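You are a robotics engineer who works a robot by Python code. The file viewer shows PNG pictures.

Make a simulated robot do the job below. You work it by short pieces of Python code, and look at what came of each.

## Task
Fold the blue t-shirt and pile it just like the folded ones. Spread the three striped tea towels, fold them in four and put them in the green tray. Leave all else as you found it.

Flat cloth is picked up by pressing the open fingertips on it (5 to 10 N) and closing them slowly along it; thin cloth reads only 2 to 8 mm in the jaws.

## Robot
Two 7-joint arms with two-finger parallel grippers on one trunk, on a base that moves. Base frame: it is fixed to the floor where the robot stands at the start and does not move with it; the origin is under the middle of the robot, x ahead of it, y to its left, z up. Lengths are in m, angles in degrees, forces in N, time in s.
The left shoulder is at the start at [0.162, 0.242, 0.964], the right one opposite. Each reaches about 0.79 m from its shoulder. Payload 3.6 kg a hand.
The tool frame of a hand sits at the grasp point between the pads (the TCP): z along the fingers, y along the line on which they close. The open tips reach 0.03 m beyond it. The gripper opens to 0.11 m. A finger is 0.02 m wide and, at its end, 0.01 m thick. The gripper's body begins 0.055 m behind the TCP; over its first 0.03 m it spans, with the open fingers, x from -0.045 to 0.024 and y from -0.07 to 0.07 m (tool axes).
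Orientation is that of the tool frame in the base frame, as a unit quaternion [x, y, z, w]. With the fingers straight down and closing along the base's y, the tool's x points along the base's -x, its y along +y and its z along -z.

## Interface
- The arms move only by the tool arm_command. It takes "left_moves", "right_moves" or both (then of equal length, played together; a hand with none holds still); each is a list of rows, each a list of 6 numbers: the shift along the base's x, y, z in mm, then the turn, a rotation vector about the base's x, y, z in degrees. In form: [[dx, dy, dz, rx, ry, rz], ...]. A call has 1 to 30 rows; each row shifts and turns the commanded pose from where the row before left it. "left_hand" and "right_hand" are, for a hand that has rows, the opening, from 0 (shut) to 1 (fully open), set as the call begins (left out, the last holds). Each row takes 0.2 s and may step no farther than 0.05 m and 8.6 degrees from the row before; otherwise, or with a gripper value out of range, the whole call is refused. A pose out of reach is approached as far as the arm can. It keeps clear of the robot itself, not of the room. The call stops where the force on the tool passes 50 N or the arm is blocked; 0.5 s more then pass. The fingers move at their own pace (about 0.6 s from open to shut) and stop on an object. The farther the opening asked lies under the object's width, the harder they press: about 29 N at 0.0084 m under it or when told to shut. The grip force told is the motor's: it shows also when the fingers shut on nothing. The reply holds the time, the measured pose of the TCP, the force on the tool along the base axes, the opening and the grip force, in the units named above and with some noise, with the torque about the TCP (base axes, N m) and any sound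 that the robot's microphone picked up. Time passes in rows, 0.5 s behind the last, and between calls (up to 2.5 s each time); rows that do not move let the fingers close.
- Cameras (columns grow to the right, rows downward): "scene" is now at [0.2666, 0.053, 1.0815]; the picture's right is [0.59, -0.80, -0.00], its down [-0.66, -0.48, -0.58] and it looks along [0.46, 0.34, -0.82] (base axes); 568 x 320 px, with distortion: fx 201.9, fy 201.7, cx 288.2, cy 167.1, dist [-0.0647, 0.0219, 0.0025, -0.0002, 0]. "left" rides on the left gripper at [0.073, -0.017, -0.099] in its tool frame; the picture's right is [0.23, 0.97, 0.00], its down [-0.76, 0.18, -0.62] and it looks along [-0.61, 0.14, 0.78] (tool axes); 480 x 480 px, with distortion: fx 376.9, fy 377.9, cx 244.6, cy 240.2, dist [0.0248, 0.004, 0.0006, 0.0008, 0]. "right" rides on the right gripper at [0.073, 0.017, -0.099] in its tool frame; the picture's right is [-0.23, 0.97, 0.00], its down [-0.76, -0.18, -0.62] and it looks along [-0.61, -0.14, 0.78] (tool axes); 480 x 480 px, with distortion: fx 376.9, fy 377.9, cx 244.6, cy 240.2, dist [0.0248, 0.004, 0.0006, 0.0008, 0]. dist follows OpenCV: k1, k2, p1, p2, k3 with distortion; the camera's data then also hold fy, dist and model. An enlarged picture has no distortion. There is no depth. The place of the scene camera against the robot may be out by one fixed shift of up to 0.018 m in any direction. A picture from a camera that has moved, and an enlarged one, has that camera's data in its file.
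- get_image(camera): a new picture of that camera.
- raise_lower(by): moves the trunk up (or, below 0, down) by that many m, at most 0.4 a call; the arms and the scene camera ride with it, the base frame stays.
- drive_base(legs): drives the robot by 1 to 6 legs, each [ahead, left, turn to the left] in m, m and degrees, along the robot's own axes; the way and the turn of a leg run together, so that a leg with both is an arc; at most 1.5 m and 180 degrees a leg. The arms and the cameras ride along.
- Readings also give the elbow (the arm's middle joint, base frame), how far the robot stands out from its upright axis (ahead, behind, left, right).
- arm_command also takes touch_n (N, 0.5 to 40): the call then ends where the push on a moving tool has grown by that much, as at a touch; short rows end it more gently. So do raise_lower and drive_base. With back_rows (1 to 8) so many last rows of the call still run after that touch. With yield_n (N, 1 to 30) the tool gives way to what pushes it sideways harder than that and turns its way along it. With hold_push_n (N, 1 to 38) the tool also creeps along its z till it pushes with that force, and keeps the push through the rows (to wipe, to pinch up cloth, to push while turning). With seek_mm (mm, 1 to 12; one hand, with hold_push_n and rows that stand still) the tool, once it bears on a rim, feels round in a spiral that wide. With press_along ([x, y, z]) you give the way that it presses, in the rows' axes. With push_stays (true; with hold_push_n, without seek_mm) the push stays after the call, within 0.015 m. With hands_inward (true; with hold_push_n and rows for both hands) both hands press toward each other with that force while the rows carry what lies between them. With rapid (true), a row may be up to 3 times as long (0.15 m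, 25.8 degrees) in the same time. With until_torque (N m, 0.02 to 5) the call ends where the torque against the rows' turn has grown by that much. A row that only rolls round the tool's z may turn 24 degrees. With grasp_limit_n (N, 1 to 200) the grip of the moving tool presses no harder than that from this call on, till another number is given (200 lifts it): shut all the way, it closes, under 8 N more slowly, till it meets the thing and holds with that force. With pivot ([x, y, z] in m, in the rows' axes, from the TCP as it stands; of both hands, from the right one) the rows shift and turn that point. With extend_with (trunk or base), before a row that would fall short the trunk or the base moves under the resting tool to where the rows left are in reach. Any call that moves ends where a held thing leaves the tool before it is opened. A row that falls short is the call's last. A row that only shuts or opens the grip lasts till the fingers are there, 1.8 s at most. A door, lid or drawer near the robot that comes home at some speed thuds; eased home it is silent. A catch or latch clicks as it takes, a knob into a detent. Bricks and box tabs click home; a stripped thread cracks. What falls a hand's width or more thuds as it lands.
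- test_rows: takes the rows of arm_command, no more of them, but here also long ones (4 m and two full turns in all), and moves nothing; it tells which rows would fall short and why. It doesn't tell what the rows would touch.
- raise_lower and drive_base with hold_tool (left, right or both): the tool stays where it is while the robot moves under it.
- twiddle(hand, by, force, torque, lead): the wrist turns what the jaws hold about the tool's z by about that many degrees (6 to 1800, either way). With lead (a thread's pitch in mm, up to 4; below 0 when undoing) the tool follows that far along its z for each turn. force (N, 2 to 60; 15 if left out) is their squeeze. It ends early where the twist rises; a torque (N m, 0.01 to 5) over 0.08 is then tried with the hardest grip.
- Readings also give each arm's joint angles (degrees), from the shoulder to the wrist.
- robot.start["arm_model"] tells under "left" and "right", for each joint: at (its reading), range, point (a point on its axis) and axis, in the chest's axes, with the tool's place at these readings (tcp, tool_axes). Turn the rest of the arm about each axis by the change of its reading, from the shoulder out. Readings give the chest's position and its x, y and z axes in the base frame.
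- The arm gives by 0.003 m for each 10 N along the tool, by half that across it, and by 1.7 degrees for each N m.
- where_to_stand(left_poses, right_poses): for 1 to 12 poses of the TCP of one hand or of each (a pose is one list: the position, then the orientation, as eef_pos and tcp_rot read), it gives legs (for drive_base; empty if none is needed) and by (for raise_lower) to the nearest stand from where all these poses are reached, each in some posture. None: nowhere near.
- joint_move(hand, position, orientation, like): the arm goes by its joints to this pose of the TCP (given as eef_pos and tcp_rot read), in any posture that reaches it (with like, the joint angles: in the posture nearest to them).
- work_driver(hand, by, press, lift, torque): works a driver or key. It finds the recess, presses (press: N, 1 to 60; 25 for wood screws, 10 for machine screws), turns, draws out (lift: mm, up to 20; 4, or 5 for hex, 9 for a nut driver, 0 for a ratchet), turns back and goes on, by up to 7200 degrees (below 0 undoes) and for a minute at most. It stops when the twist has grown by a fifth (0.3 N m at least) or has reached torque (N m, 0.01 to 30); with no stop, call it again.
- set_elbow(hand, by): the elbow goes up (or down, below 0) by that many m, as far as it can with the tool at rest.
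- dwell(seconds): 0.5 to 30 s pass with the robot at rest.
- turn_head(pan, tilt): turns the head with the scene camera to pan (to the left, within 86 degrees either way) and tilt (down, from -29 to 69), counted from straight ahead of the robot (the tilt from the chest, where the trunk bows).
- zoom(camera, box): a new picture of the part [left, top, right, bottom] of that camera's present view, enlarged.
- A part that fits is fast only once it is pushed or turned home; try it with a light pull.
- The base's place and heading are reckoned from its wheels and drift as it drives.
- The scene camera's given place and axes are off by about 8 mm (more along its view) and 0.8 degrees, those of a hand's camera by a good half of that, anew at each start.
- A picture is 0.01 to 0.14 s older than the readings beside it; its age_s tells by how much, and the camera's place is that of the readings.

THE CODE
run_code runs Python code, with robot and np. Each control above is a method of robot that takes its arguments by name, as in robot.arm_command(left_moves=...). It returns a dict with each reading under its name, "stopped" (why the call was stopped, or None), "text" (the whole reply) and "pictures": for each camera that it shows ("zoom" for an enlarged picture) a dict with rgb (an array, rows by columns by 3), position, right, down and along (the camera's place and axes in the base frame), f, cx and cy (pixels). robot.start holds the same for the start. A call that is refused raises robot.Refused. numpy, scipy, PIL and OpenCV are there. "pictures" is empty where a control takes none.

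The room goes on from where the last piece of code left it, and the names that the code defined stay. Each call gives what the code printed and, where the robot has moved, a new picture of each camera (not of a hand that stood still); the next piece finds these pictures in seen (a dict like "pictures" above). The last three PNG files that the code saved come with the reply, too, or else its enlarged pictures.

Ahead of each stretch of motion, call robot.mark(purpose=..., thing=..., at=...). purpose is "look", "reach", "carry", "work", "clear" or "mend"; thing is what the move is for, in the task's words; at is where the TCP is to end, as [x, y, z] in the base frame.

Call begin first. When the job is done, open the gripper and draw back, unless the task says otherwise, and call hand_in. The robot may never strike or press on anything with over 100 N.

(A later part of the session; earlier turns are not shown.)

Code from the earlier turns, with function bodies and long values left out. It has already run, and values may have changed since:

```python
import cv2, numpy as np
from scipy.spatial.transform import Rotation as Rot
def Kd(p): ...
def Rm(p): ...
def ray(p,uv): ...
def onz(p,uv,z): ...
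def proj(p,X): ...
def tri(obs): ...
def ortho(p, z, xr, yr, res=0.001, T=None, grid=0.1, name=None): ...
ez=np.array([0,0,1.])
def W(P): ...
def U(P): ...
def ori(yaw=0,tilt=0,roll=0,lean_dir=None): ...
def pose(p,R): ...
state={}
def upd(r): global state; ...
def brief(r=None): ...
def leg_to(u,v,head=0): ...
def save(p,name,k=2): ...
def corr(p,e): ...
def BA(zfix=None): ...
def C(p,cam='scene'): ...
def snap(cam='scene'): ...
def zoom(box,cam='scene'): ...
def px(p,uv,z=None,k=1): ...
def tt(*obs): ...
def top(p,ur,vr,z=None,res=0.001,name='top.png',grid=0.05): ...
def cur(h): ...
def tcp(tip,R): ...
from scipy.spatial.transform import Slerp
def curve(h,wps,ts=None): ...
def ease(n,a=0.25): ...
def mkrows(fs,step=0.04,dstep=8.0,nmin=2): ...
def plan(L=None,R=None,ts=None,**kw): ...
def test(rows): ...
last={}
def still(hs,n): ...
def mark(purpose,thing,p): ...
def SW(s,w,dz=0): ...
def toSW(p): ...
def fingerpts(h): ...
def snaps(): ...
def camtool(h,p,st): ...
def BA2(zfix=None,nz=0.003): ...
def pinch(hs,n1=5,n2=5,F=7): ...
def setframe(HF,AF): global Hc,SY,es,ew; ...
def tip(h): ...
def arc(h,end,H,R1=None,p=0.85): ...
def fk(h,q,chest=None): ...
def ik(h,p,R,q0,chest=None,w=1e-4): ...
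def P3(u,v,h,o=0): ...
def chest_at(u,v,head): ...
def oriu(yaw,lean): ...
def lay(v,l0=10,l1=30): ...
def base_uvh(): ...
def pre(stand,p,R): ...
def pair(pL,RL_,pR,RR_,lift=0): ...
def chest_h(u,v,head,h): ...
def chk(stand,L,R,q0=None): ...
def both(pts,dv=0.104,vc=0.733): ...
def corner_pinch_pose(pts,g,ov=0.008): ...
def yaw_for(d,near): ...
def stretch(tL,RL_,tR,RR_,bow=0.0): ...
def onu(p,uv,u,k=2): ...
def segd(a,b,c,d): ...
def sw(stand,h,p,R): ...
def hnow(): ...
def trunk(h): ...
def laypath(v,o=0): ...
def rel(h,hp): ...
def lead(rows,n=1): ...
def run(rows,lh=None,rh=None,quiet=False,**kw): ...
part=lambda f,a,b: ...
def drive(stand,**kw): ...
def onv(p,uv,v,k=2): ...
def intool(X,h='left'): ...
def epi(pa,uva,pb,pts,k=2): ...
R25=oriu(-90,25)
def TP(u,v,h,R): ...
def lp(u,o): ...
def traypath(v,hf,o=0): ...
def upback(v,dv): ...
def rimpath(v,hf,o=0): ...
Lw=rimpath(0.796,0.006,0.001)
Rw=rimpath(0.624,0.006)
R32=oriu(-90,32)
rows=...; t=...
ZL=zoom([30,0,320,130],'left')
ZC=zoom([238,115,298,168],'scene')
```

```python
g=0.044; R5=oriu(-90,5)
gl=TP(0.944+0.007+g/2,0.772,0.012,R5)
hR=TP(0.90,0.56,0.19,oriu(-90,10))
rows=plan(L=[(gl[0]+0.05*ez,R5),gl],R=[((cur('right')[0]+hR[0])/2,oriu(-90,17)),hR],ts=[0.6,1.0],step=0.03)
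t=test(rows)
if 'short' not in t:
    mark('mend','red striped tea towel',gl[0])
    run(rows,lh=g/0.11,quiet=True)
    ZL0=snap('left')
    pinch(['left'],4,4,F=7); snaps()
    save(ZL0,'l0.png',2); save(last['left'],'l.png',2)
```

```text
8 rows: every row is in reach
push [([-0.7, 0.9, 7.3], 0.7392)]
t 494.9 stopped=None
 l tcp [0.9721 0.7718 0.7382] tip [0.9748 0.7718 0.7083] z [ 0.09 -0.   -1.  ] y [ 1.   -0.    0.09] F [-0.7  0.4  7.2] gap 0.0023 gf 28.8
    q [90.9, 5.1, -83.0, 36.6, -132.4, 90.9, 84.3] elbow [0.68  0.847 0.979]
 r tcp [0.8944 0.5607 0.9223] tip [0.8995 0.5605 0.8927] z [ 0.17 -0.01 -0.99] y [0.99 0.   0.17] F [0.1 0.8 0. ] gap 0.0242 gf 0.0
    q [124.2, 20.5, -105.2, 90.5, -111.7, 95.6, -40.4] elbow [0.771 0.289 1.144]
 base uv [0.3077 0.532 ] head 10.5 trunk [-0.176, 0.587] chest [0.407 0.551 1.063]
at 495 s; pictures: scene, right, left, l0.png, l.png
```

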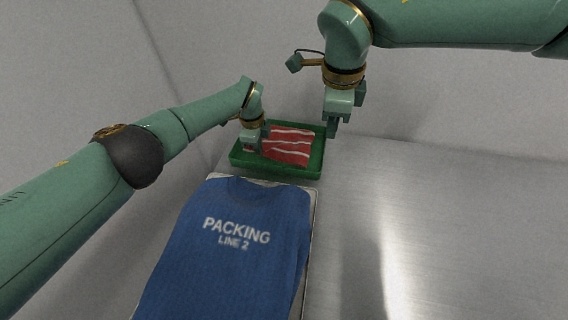

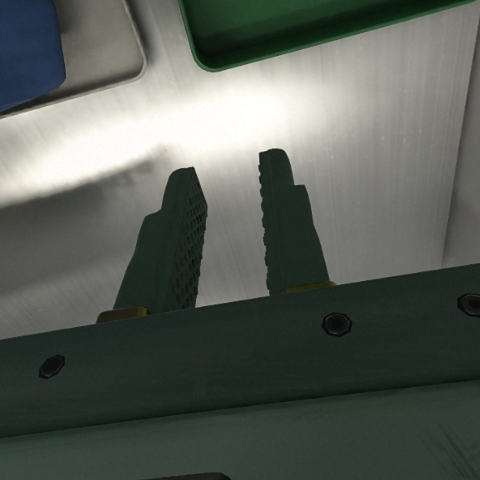

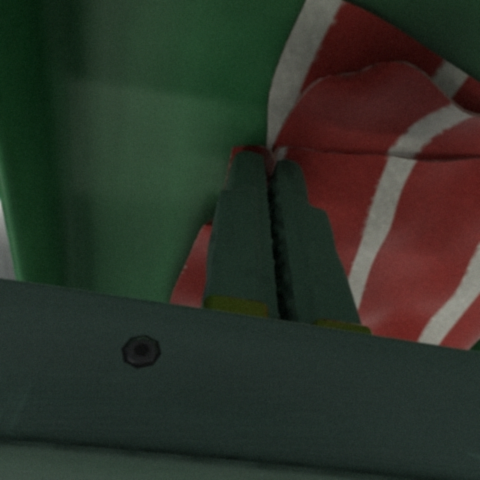

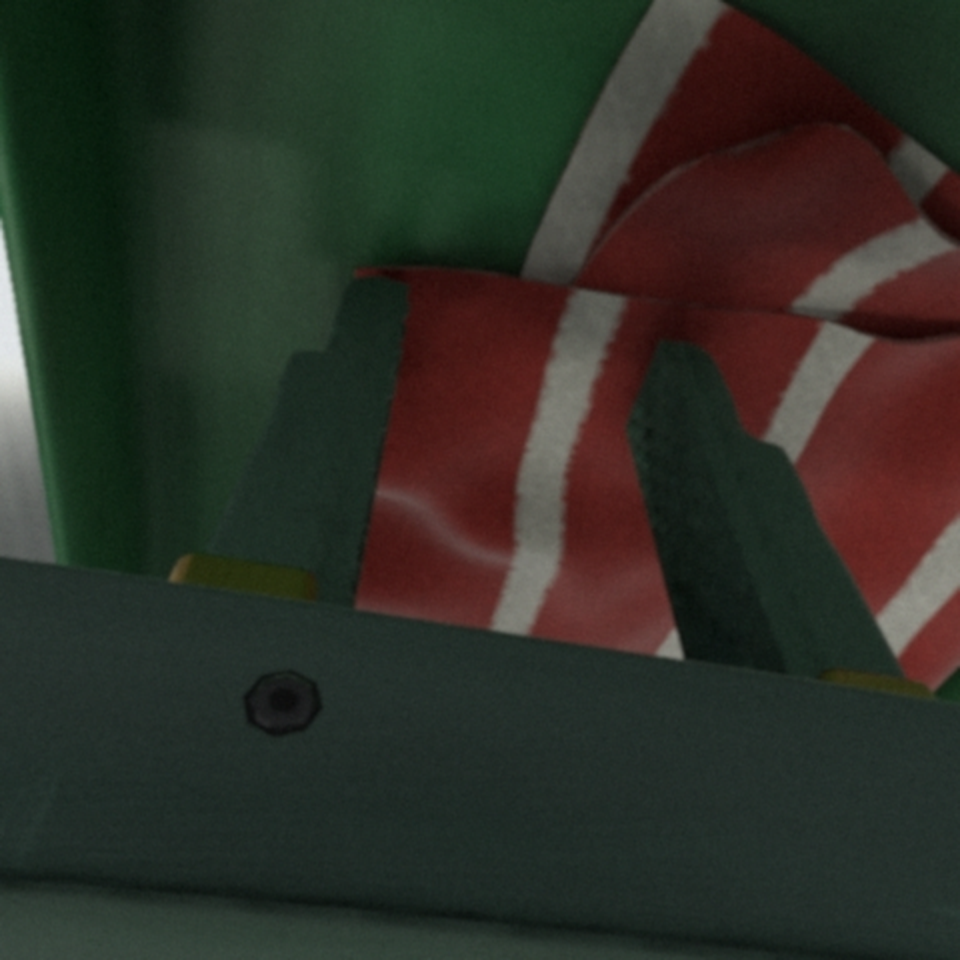

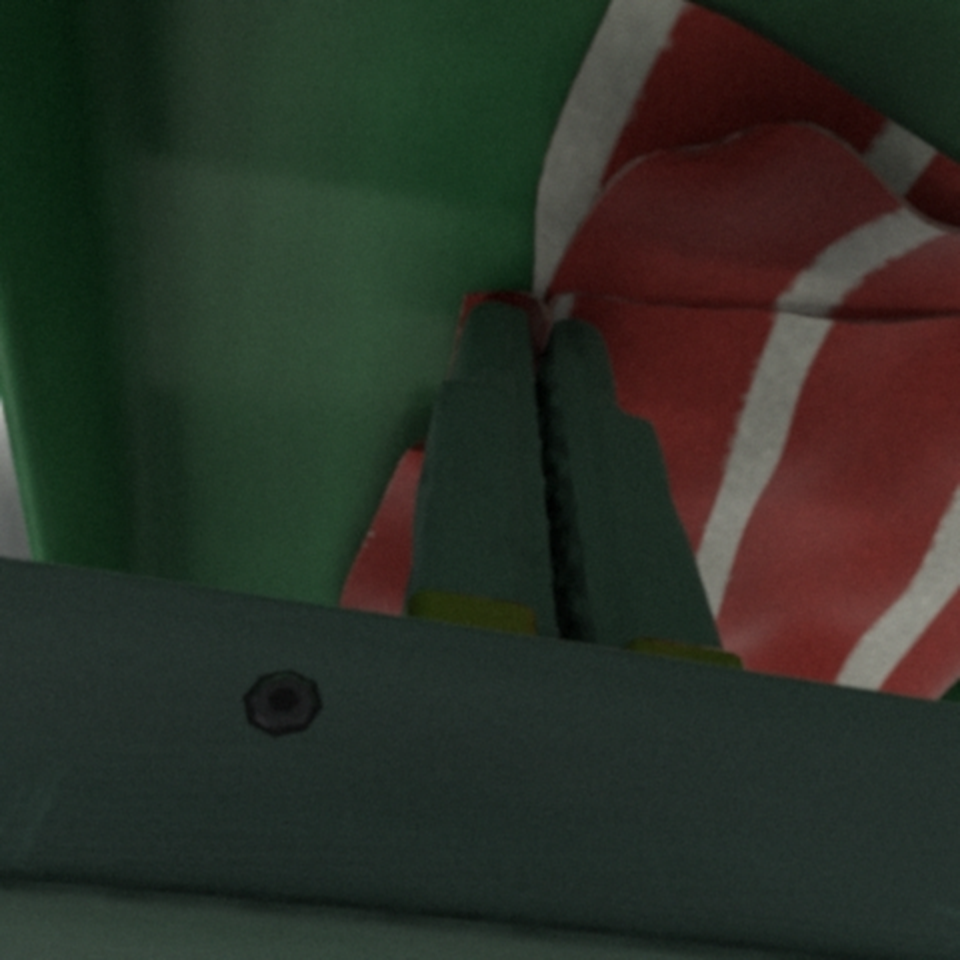

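```python
ST2=(0.19,0.185,0)
Rlh=oriu(-90,30); RRa=ori(-115,-80)
eL=pre(ST2,tcp((0.78,0.23,1.265),Rlh),Rlh); eR=pre(ST2,np.array([0.69,0.01,0.89]),RRa)
print(eL[0],eR[0])
Lw=[TP(0.975,0.765,0.10,oriu(-90,12)),TP(0.945,0.72,0.40,oriu(-86,28)),eL]
b,Rb_=cur('right')
Rw=[(np.array([0.88,0.50,0.93]),ori(-92,-10)),(np.array([0.85,0.46,0.91]),ori(-100,-55)),eR]
rows=plan(L=Lw,R=Rw,ts=[0.2,0.68,1.0],step=0.045)
t=test(rows)
if 'short' not in t:
    mark('mend','red striped tea towel',eL[0])
    run(rows,rh=0.5,quiet=True)
    mark('mend','red striped tea towel',tcp((0.78,0.23,1.265),Rlh))
    drive(ST2); brief(); snaps()
    ZC=zoom([150,20,430,178],'scene'); save(ZC,'ZC.png',2)
```

```text
[0.8649 0.681  1.291 ] [0.8312 0.451  0.89  ]
19 rows: every row is in reach
drive [ 0.195  0.189 -0.4  ] None
t 502.6 stopped=None
 l tcp [0.7676 0.2256 1.2876] tip [0.7826 0.2254 1.2616] z [ 0.5  -0.01 -0.87] y [ 0.87 -0.    0.5 ] F [ 0.6 -0.1  0. ] gap 0.0026 gf 28.8
    q [151.8, 3.5, -84.9, 49.8, -129.8, 131.8, 90.1] elbow [0.532 0.416 1.283]
 r tcp [0.6907 0.0055 0.8892] tip [0.7035 0.0321 0.8841] z [ 0.43  0.89 -0.17] y [ 0.9  -0.43 -0.01] F [0.5 0.3 0.2] gap 0.0554 gf 0.0
    q [53.3, 72.5, -57.1, 121.4, -34.3, 21.7, -91.0] elbow [ 0.391 -0.346  0.974]
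 base uv [0.1945 0.1892] head -0.4 trunk [-0.176, 0.587] chest [0.295 0.186 1.063]
at 503 s; pictures: scene, right, left, ZC.png
```

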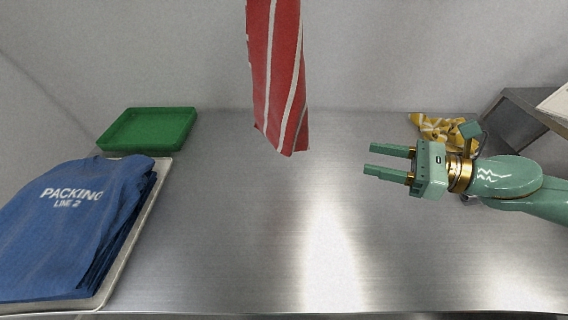

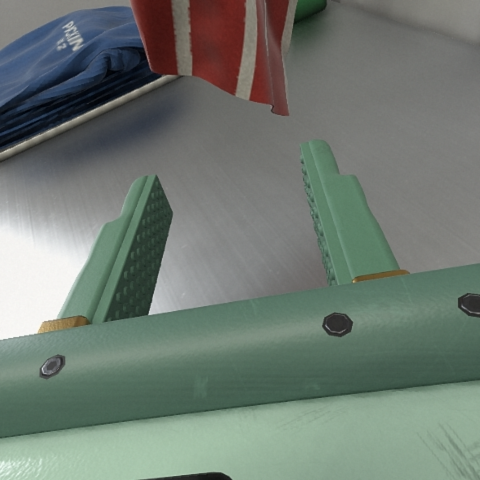

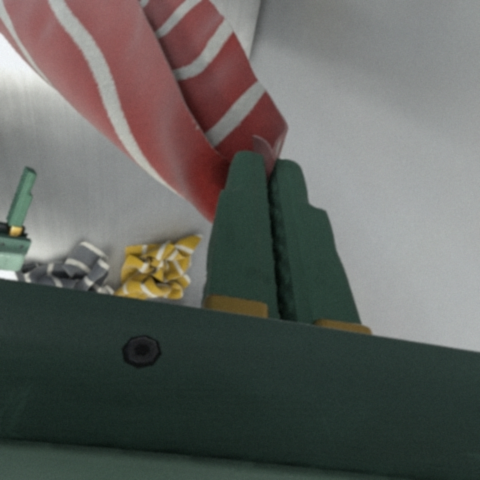

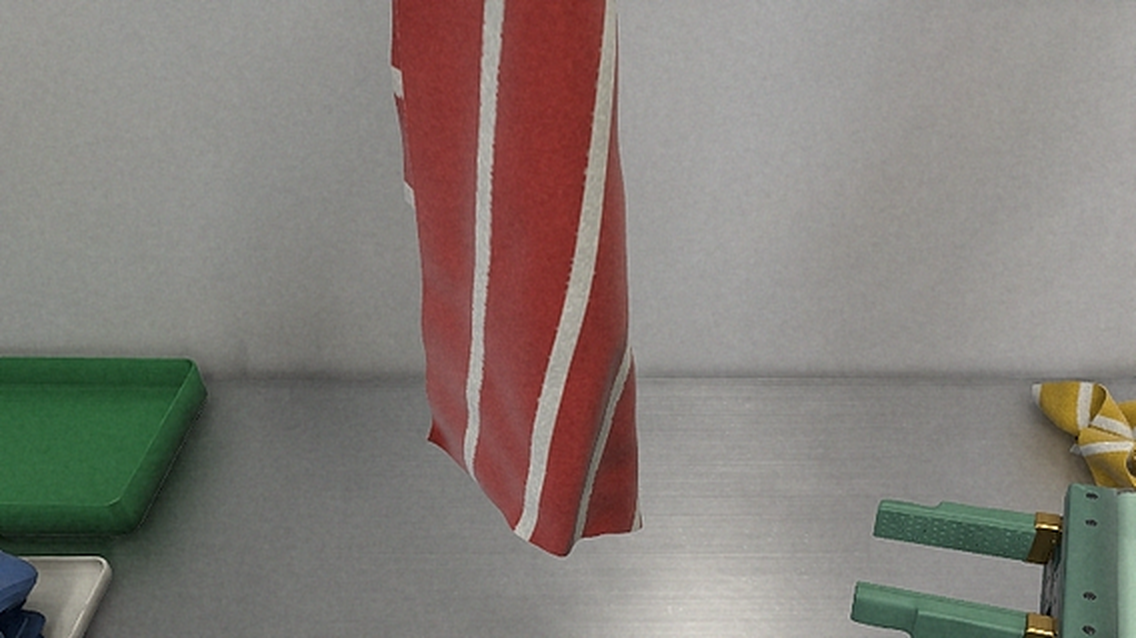

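```python
print(px(ZC,(428,440),0.875,2).round(3))
Rl2=oriu(-12,30); RRb=ori(-150,-80)
rows=plan(L=[(tcp((0.79,0.21,1.262),Rl2),Rl2)],R=[(np.array([0.60,0.11,0.905]),RRb)],dstep=7)
t=test(rows)
chk((0.1945,0.189,-0.4,0.09),[(tcp((0.79,0.21,1.262),Rl2),Rl2)],[(np.array([0.60,0.11,0.905]),RRb),(np.array([0.70,0.19,0.89]),RRb)])
if 'short' not in t:
    mark('mend','red striped tea towel',(0.60,0.11,0.905))
    run(rows); snaps()
    ZC=zoom([210,60,390,161],'scene'); save(ZC,'ZC.png',2); save(last['right'],'r.png',2)
```

```text
[0.814 0.276 0.875]
14 rows: right hand would fall short: row 8, 9, 10, 11, 12, 13, 14 (row 8: joint 4 at its end (1 is at the shoulder); short by 0.011 m and 3.0 degrees; the last pose is in reach with the trunk moved by 0.1 m; with extend_with the robot looks for a place from which the rows are in reach)
(0.1945, 0.189, -0.4, 0.09) l [0.78 0.21 1.29] [ 148.   -2.  -75.   43. -146.  139.  161.] err 0.0000 elbow [0.54 0.39 1.27]
(0.1945, 0.189, -0.4, 0.09) r [0.6  0.11 0.9 ] [  -2.    7.  -27.  144.   16.  -48. -172.] err 0.0533 elbow [ 0.24 -0.08  0.75]
(0.1945, 0.189, -0.4, 0.09) r [0.7  0.19 0.89] [  14.   -7.  -31.  131.   15.  -62. -169.] err 0.0000 elbow [0.33 0.   0.75]
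at 505 s; pictures: scene
```

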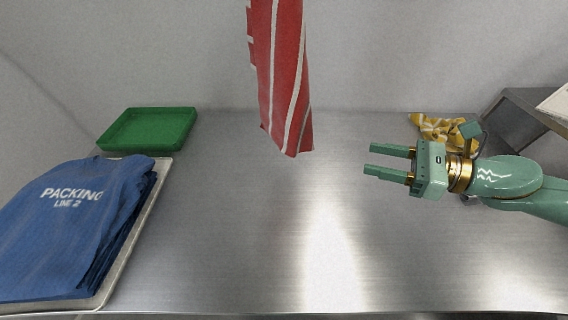

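```python
def roll(h,deg,step=13):
    n=int(np.ceil(abs(deg)/step*1.3)); s=np.diff(ease(n)); ax=cur(h)[1].apply([0,0,1])
    return {h+'_moves':[[0.,0.,0.]+[float(x) for x in ax*deg*d] for d in s]}
rows=roll('left',170); print(max(np.linalg.norm(r[3:]) for r in rows['left_moves']))
t=test(rows)
if 'short' not in t:
    mark('mend','red striped tea towel',cur('left')[0])
    run(rows); snaps()
    ZC=zoom([210,60,390,161],'scene'); save(ZC,'ZC.png',2); save(last['right'],'r.png',2)
```

```text
12.204424103737619
17 rows: every row is in reach
t 511.4 stopped=None
 l tcp [0.7673 0.2261 1.288 ] tip [0.7823 0.226  1.262 ] z [ 0.5  -0.   -0.87] y [-0.85 -0.17 -0.49] F [ 0.6  0.  -0.3] gap 0.0026 gf 28.6
    q [158.8, 3.1, -101.0, 49.8, -107.7, 120.2, -74.6] elbow [0.51  0.415 1.303]
 r tcp [0.6908 0.0059 0.8893] tip [0.7036 0.0326 0.8841] z [ 0.42  0.89 -0.17] y [ 0.9  -0.43 -0.01] F [0.5 0.6 0.3] gap 0.0554 gf 0.0
    q [53.3, 72.5, -57.1, 121.4, -34.3, 21.7, -91.0] elbow [ 0.391 -0.346  0.974]
 base uv [0.1947 0.1894] head -0.4 trunk [-0.176, 0.587] chest [0.295 0.187 1.063]
at 511 s; pictures: scene, left, ZC.png, r.png
```

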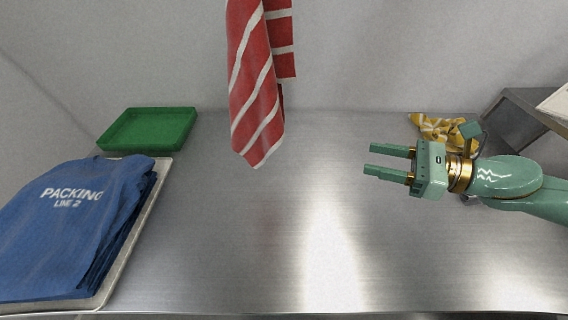

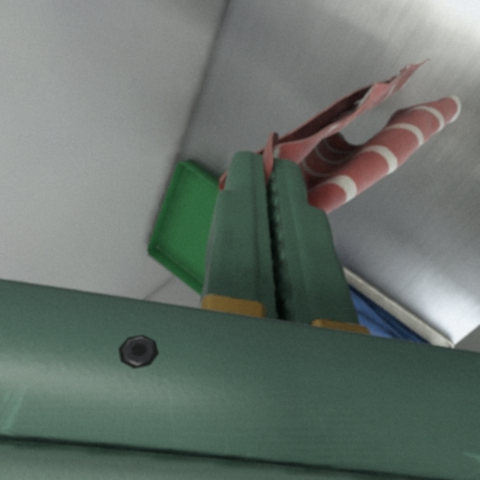

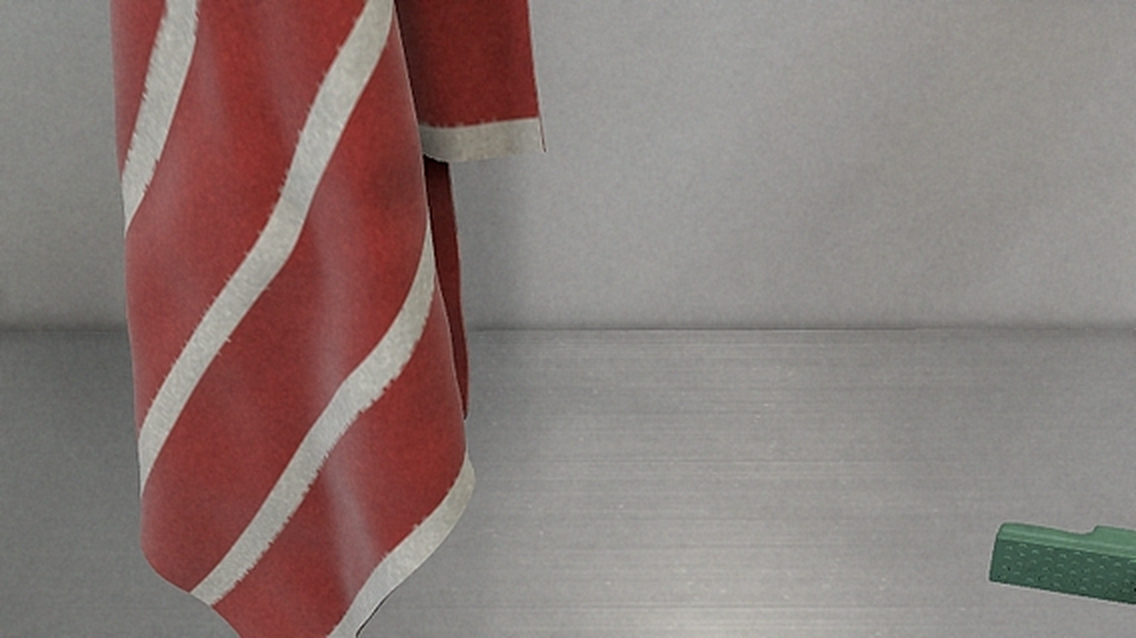

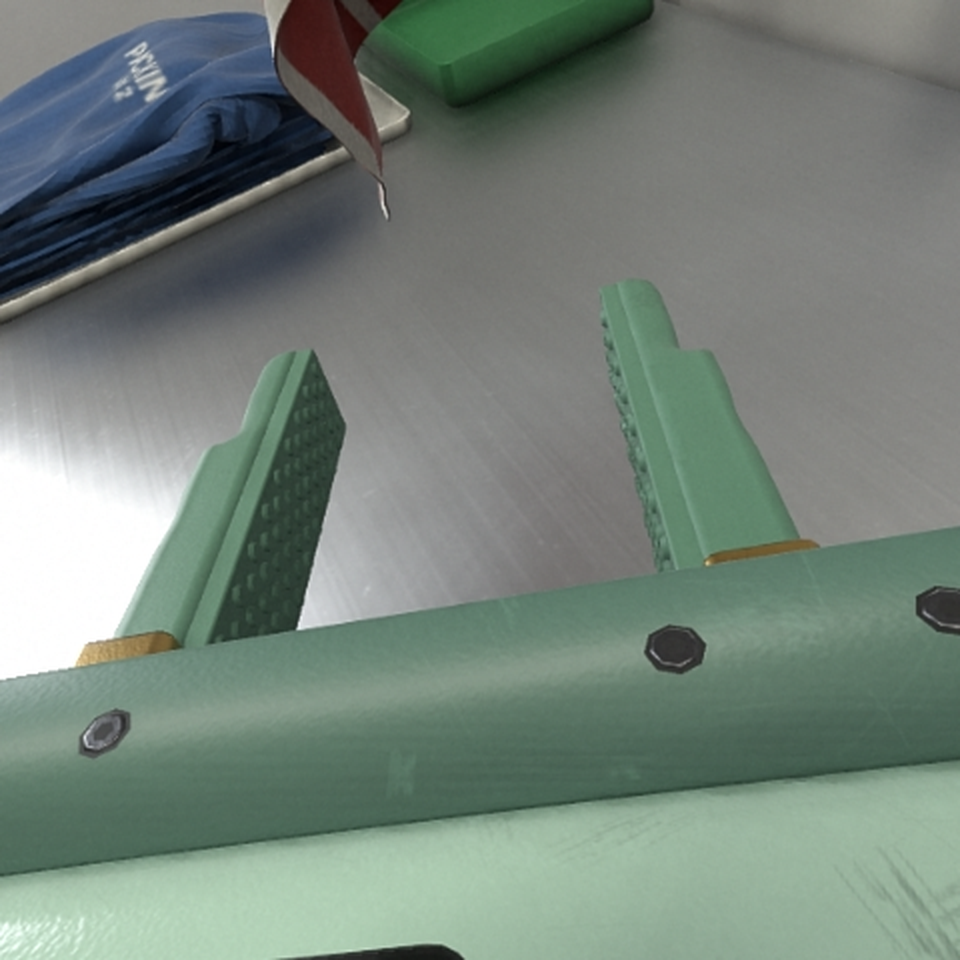

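```python
snaps()
ZC=zoom([190,40,420,175],'scene'); save(ZC,'ZC.png',2)
ZL=zoom([250,20,480,250],'left'); save(ZL,'ZL.png',2)
save(last['right'],'r.png',2)
```

```text
at 514 s; pictures: ZC.png, ZL.png, r.png
```

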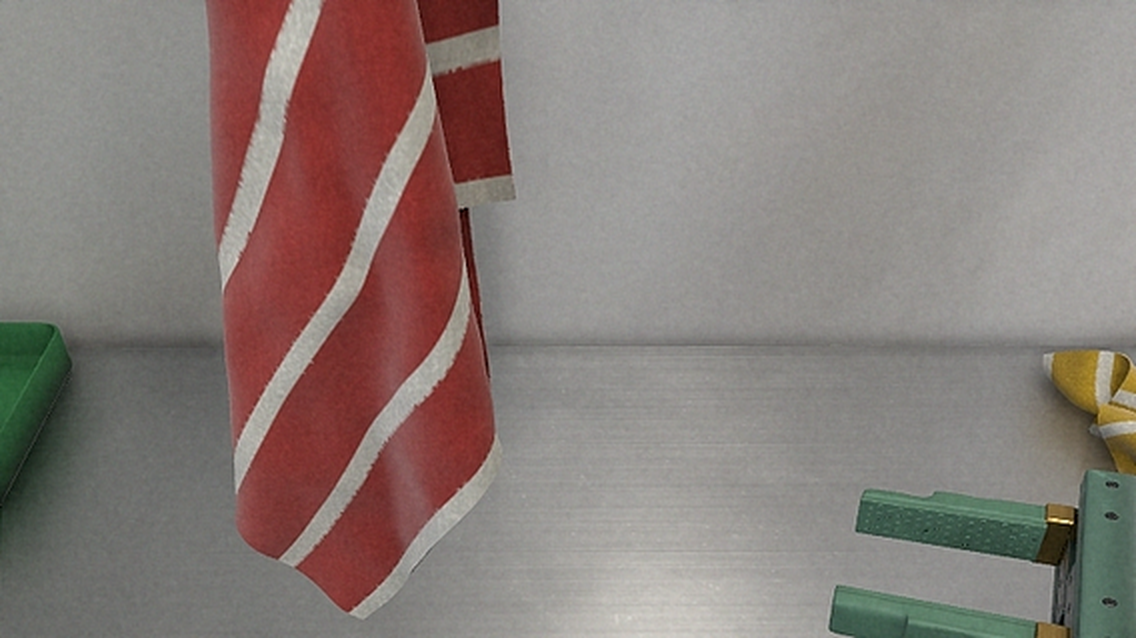

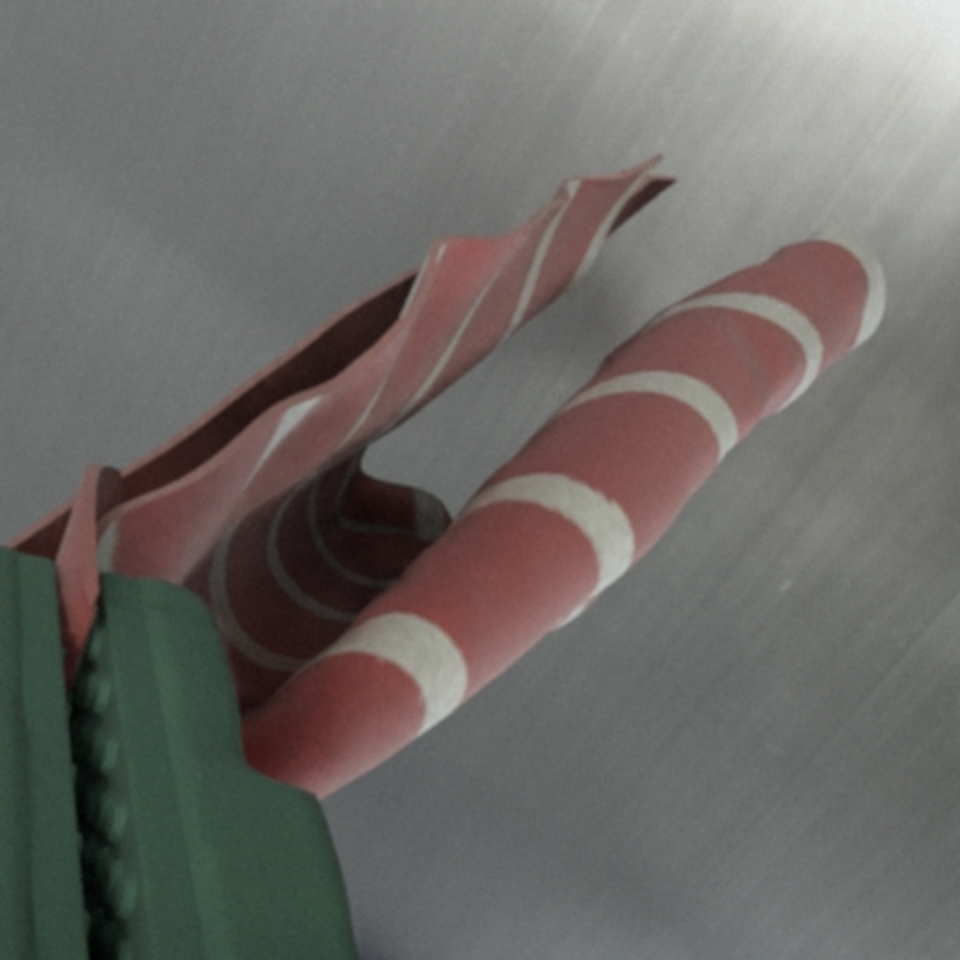

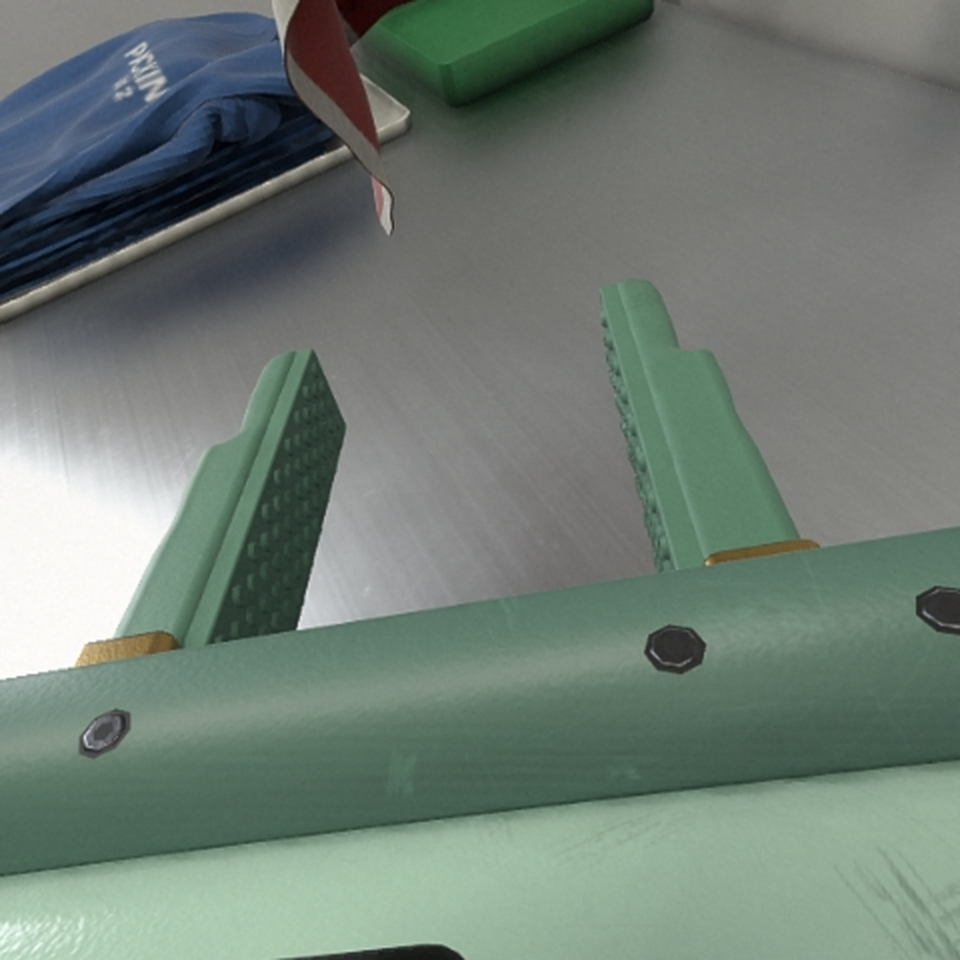

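```python
print('white',tt((ZC,(515,198),2),(ZL,(662,156),2)))
print('red',epi(ZL,(677,181),ZC,[(468,210),(480,300),(490,375),(497,430),(503,480)]))
for z in (0.86,0.88,0.90): print(z,px(ZL,(677,181),z,2).round(3),px(ZL,(612,233),z,2).round(3))
print('lobe',epi(ZL,(885,295),ZC,[(497,435),(480,490),(440,530),(400,580),(360,615)]),epi(ZL,(835,238),ZC,[(470,290),(490,400),(500,440),(490,480)]))
print('low',tt((ZC,(358,616),2),(last['right'],(390,234),2)))
```

```text
white (array([0.7867, 0.1815, 1.0071]), array([0.0006, 0.0006]))
red (array([0.792 , 0.1884, 0.8852]), np.float64(0.0), array([497., 430.]))
0.86 [0.794 0.189 0.86 ] [0.802 0.208 0.86 ]
0.88 [0.792 0.189 0.88 ] [0.8   0.207 0.88 ]
0.9 [0.791 0.188 0.9  ] [0.798 0.205 0.9  ]
lobe (array([0.7328, 0.188 , 0.9307]), np.float64(0.0013), array([497., 435.])) (array([0.7499, 0.1848, 0.9136]), np.float64(0.0029), array([500., 440.]))
low (array([0.749 , 0.2657, 0.788 ]), array([0.0009, 0.0009]))
at 514 s; pictures: none, as the robot has not moved
```

```python
RRb=ori(-113,-82); d=U(RRb.apply([0,0,1]))
tipA=np.array([0.792,0.1885,0.895])+0.024*d
pA=tcp(tipA,RRb)
rows=plan(R=[(pA-0.085*d+0.005*ez,RRb)],step=0.03)
t=test(rows)
if 'short' not in t:
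    mark('mend','red striped tea towel',pA)
    run(rows,rh=0.38); snaps()
    ZC=zoom([230,70,380,155],'scene'); save(ZC,'ZC.png',2)
    ZR=zoom([100,0,340,240],'right'); save(ZR,'ZR.png',2)
    ZL=zoom([350,30,480,160],'left'); save(ZL,'ZL.png',2)
```

```text
5 rows: every row is in reach
t 516.3 stopped=None
 l tcp [0.7678 0.2261 1.2872] tip [0.7828 0.2259 1.2612] z [ 0.5  -0.   -0.87] y [-0.85 -0.17 -0.49] F [ 0.5  0.1 -0.1] gap 0.0026 gf 28.7
    q [158.7, 3.2, -100.9, 50.1, -107.8, 120.1, -74.3] elbow [0.51  0.415 1.303]
 r tcp [0.7571 0.1058 0.9128] tip [0.7688 0.1331 0.9085] z [ 0.39  0.91 -0.14] y [ 0.92 -0.39 -0.  ] F [0.5 0.4 0.1] gap 0.0413 gf 0.0
    q [78.0, 52.9, -76.5, 110.6, -48.7, 14.4, -68.4] elbow [ 0.498 -0.288  0.964]
 base uv [0.1946 0.1894] head -0.4 trunk [-0.176, 0.587] chest [0.295 0.187 1.063]
at 517 s; pictures: scene, right, ZC.png, ZR.png, ZL.png
```

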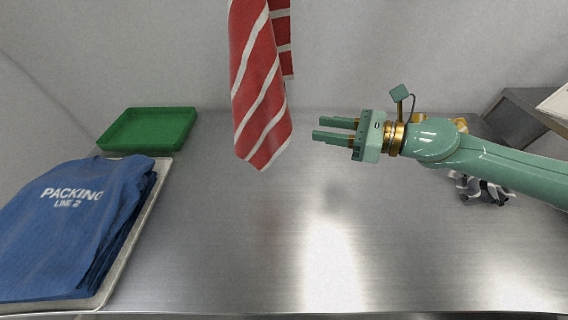

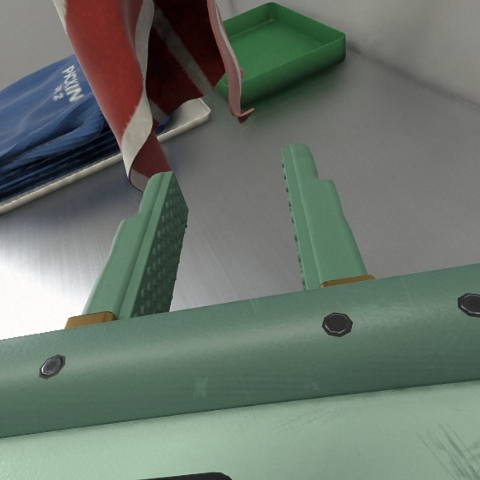

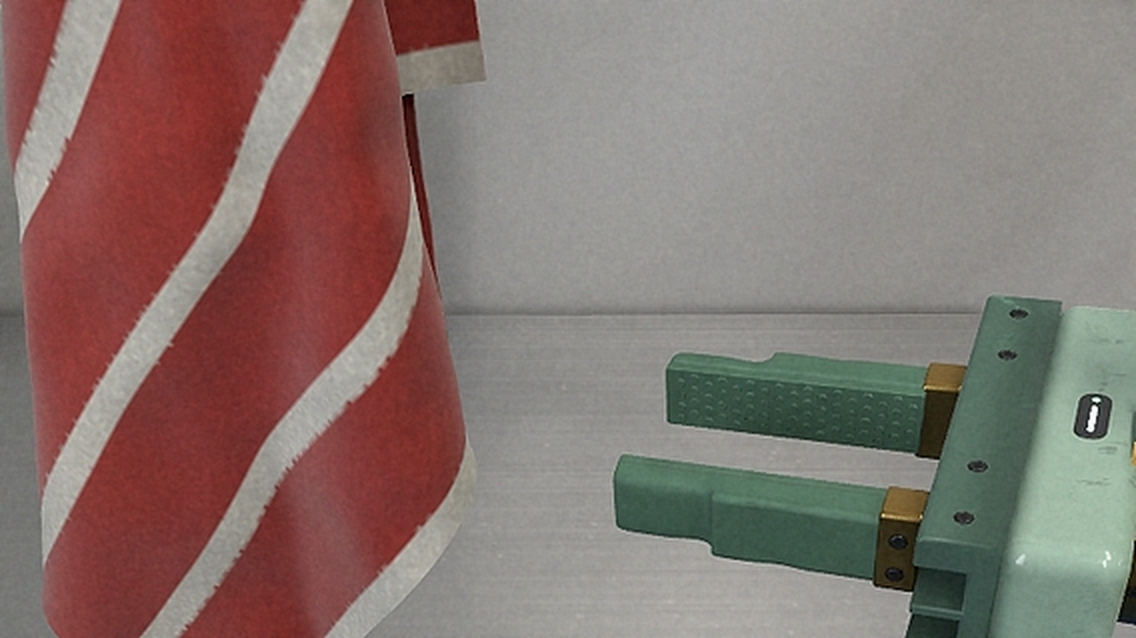

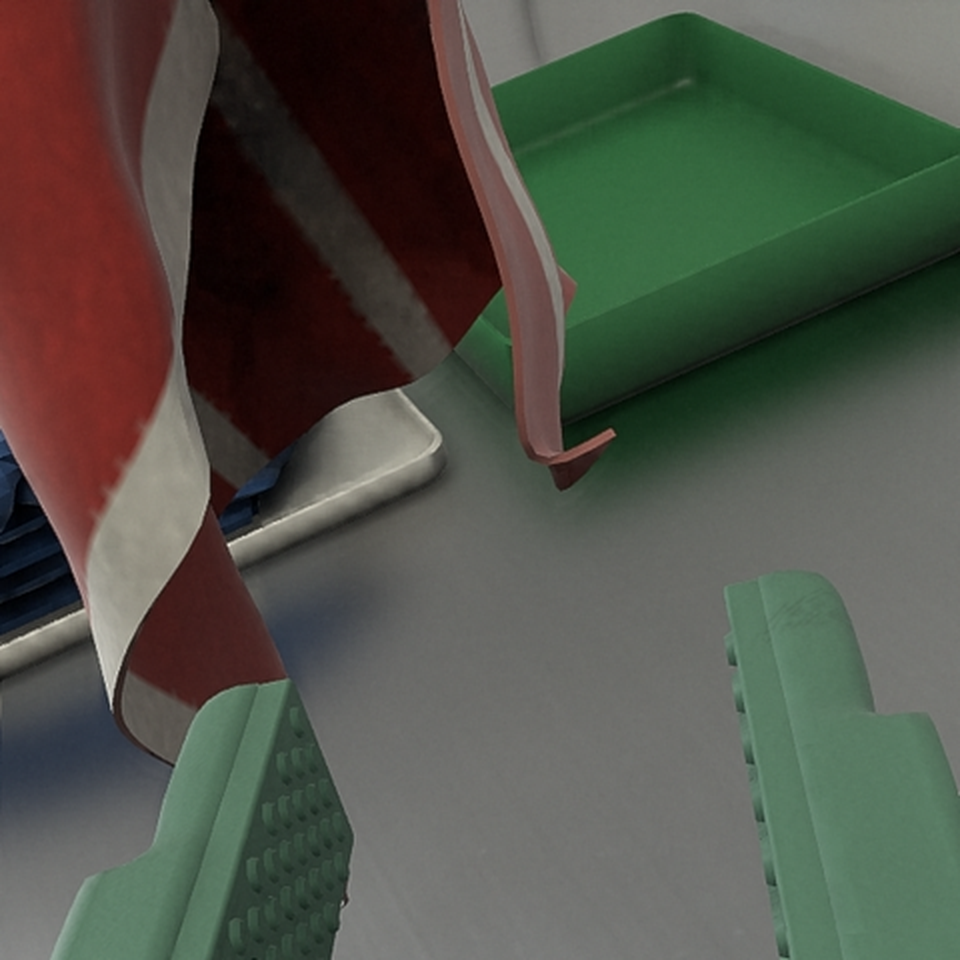

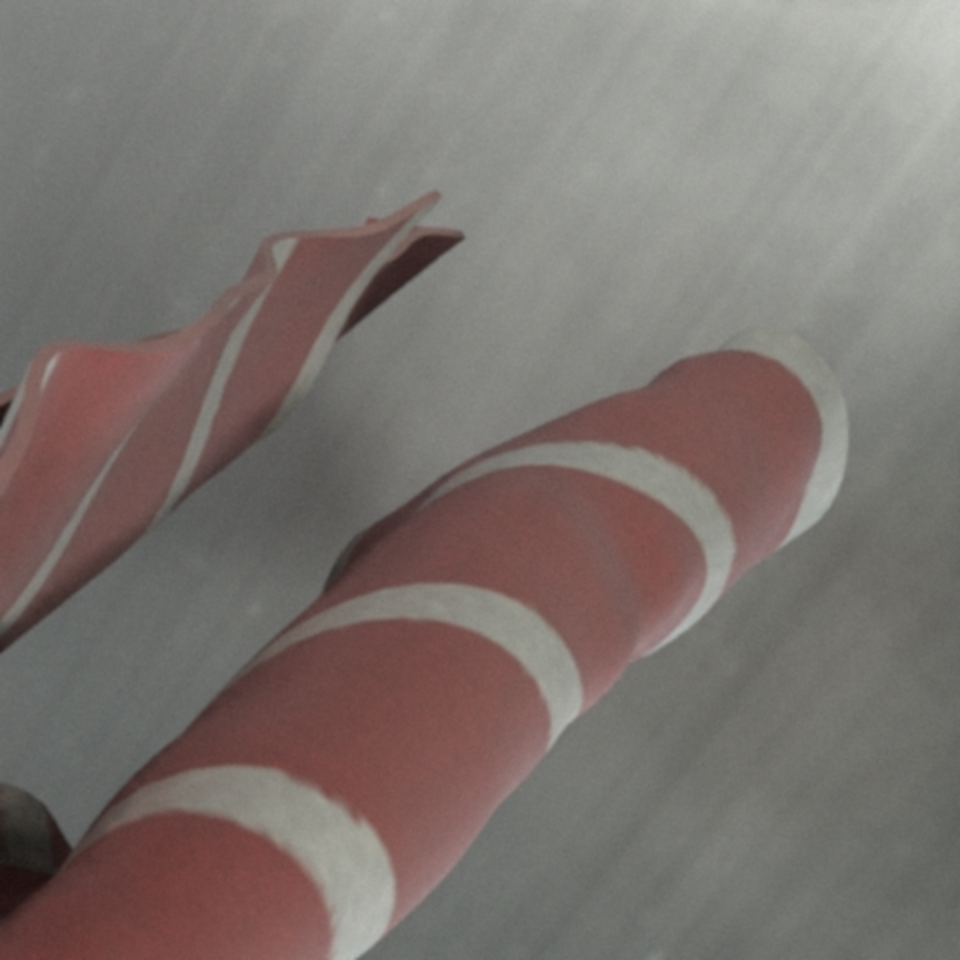

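```python
print('bend',tt((ZR,(527,455),2),(ZL,(463,236),2)),'tip',tt((ZR,(612,432),2),(ZL,(371,220),2)))
print('bend2',epi(ZR,(565,490),ZL,[(463,236),(400,285),(345,333)]))
print('edge',epi(ZR,(505,280),ZL,[(463,236),(415,230),(371,222),(300,235)]))
print('stripe',epi(ZR,(555,440),ZL,[(463,236),(400,285),(345,333),(250,430)]))
```

```text
bend (array([0.7905, 0.1867, 0.9038]), array([0.0001, 0.0001])) tip (array([0.8035, 0.1906, 0.8997]), array([0., 0.]))
bend2 (array([0.7995, 0.2055, 0.8861]), np.float64(0.0002), array([346., 332.]))
edge (array([0.7937, 0.1876, 0.9249]), np.float64(0.0), array([424., 231.]))
stripe (array([0.7985, 0.2028, 0.8954]), np.float64(0.0008), array([358., 322.]))
at 517 s; pictures: none, as the robot has not moved
```

```python
tipA=np.array([0.7925,0.187,0.918])+0.025*d; pA=tcp(tipA,RRb)
rows=plan(R=[(pA,RRb)],step=0.025)
t=test(rows)
if 'short' not in t:
    run(rows,quiet=True)
    r0=snap('right'); save(r0,'r0.png',2)
    run(lead(plan(R=[(pA-0.018*ez,RRb)],step=0.01),2),rh=0.012/0.11,quiet=True)
    r1=snap('right'); save(r1,'r1.png',2)
```

```text
5 rows: every row is in reach
at 520 s; pictures: scene, right, r0.png, r1.png
```

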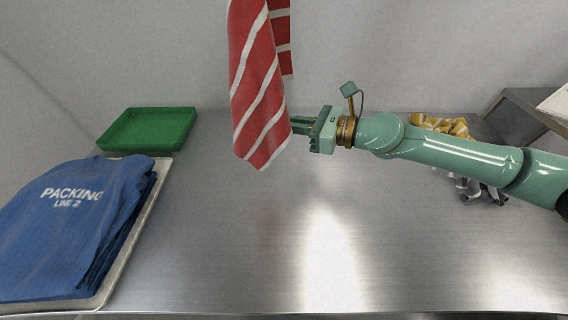

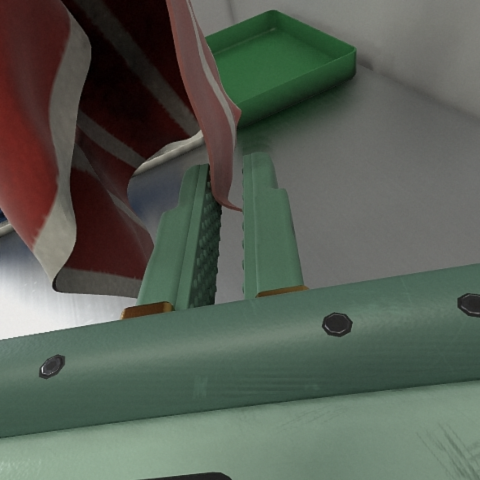

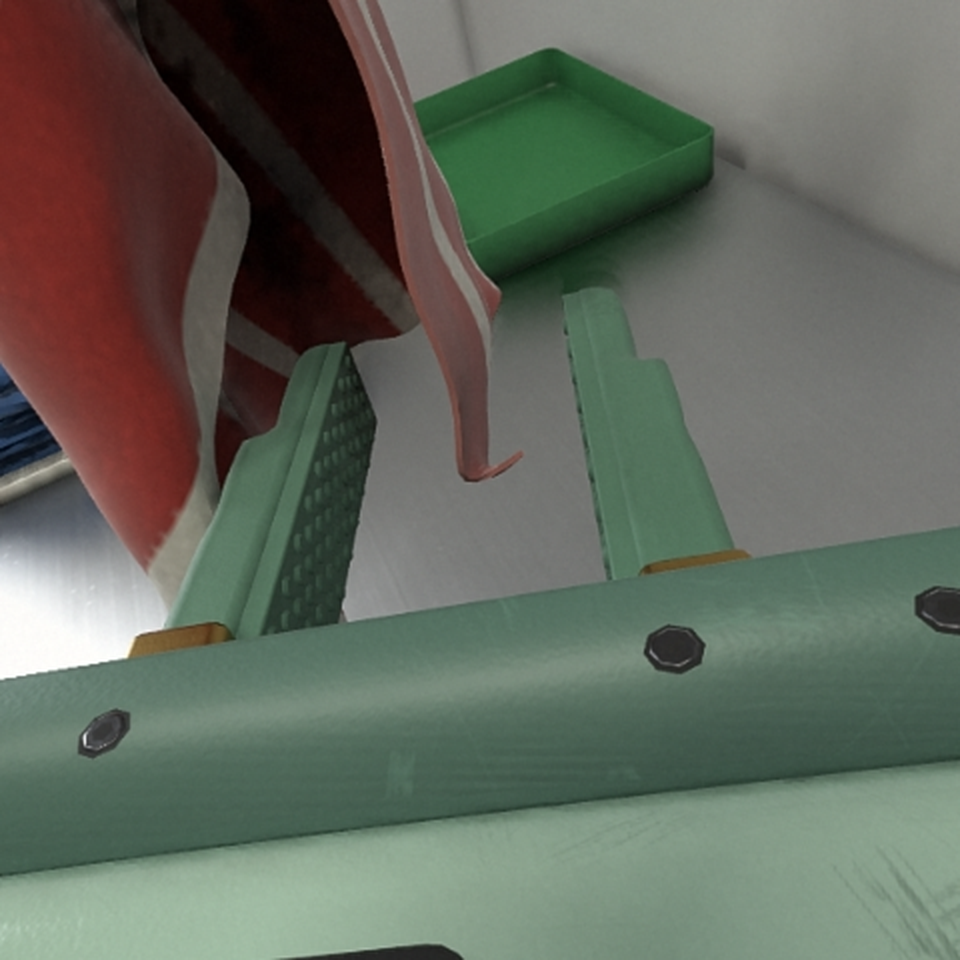

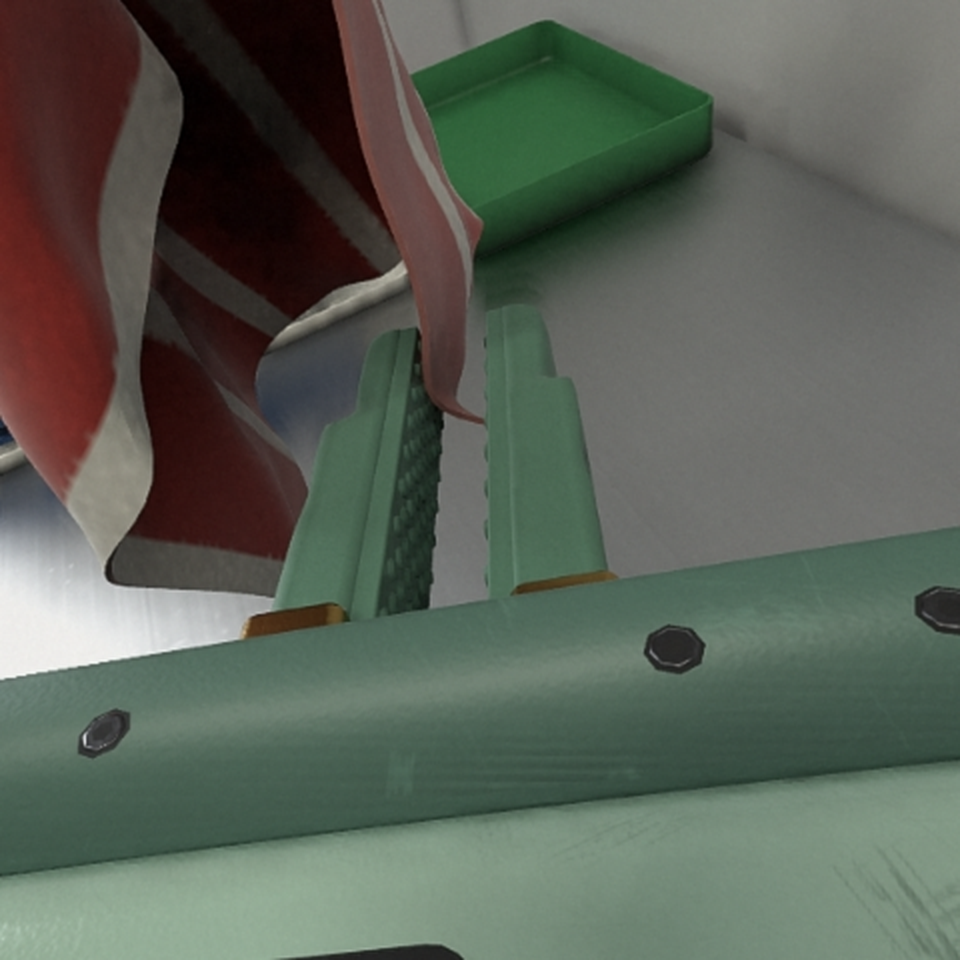

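```python
run(still(['right'],3),rh=0,grasp_limit_n=25,quiet=True)
print(state['right_finger_gap'])
def stretch2(piv,tP,fRP,tO,RO,bow=0.01):
    oth='right' if piv=='left' else 'left'
    a=tip(piv);b=tip(oth);d0=b-a;d1=np.array(tO)-np.array(tP);n0,n1=np.linalg.norm(d0),np.linalg.norm(d1)
    rv=np.cross(d0/n0,d1/n1);ang=np.arctan2(np.linalg.norm(rv),d0@d1/n0/n1);rv=rv/np.linalg.norm(rv)*ang
    so=Slerp([0,1],Rot.concatenate([cur(oth)[1],RO]));cl=lambda t:float(np.clip(t,0,1))
    def pp(t):
        p=a+(np.array(tP)-a)*t;p[2]=a[2]+(tP[2]-a[2])*t**2;return p
    fP=lambda t:(tcp(pp(t),fRP(t)),fRP(t))
    fO=lambda t:(tcp(pp(t)+Rot.from_rotvec(rv*t).apply(d0/n0)*(n0+(n1-n0)*t-bow*np.sin(np.pi*t)),so(cl(t))),so(cl(t)))
    return (fP,fO) if piv=='left' else (fO,fP)
fL,fR=stretch2('left',(0.88,0.392,1.06),lambda t:oriu(-260+170*t,30-5*t),(0.88,0.012,1.085),R25)
print((fL(0)[1]*cur('left')[1].inv()).magnitude())
rows=plan(L=fL,R=fR,step=0.04,dstep=8.4)
t=test(rows)
if 'short' not in t and state['right_finger_gap']>0.001:
    mark('work','red striped tea towel',fR(1)[0])
    run(rows); snaps()
    ZC=zoom([170,10,410,145],'scene'); save(ZC,'ZC.png',2)
```

```text
0.0018
0.004219986492918318
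25 rows: every row is in reach
t 527.8 stopped=None
 l tcp [0.8678 0.3921 1.0871] tip [0.8805 0.3921 1.0599] z [ 0.42  0.   -0.91] y [ 0.91 -0.01  0.42] F [ 0.6 -0.8  0.3] gap 0.0023 gf 29.4
    q [126.4, 31.8, -84.4, 74.3, -131.7, 112.0, 95.8] elbow [0.58  0.566 1.156]
 r tcp [0.8673 0.0119 1.1122] tip [0.88   0.0119 1.085 ] z [ 0.42  0.   -0.91] y [ 0.91 -0.    0.42] F [ 0.3  1.2 -0.4] gap 0.0018 gf 26.4
    q [149.4, 19.7, -123.7, 67.5, -87.5, 86.4, -77.2] elbow [ 0.541 -0.14   1.251]
 base uv [0.1947 0.1894] head -0.4 trunk [-0.176, 0.587] chest [0.295 0.187 1.062]
at 528 s; pictures: scene, right, left, ZC.png
```

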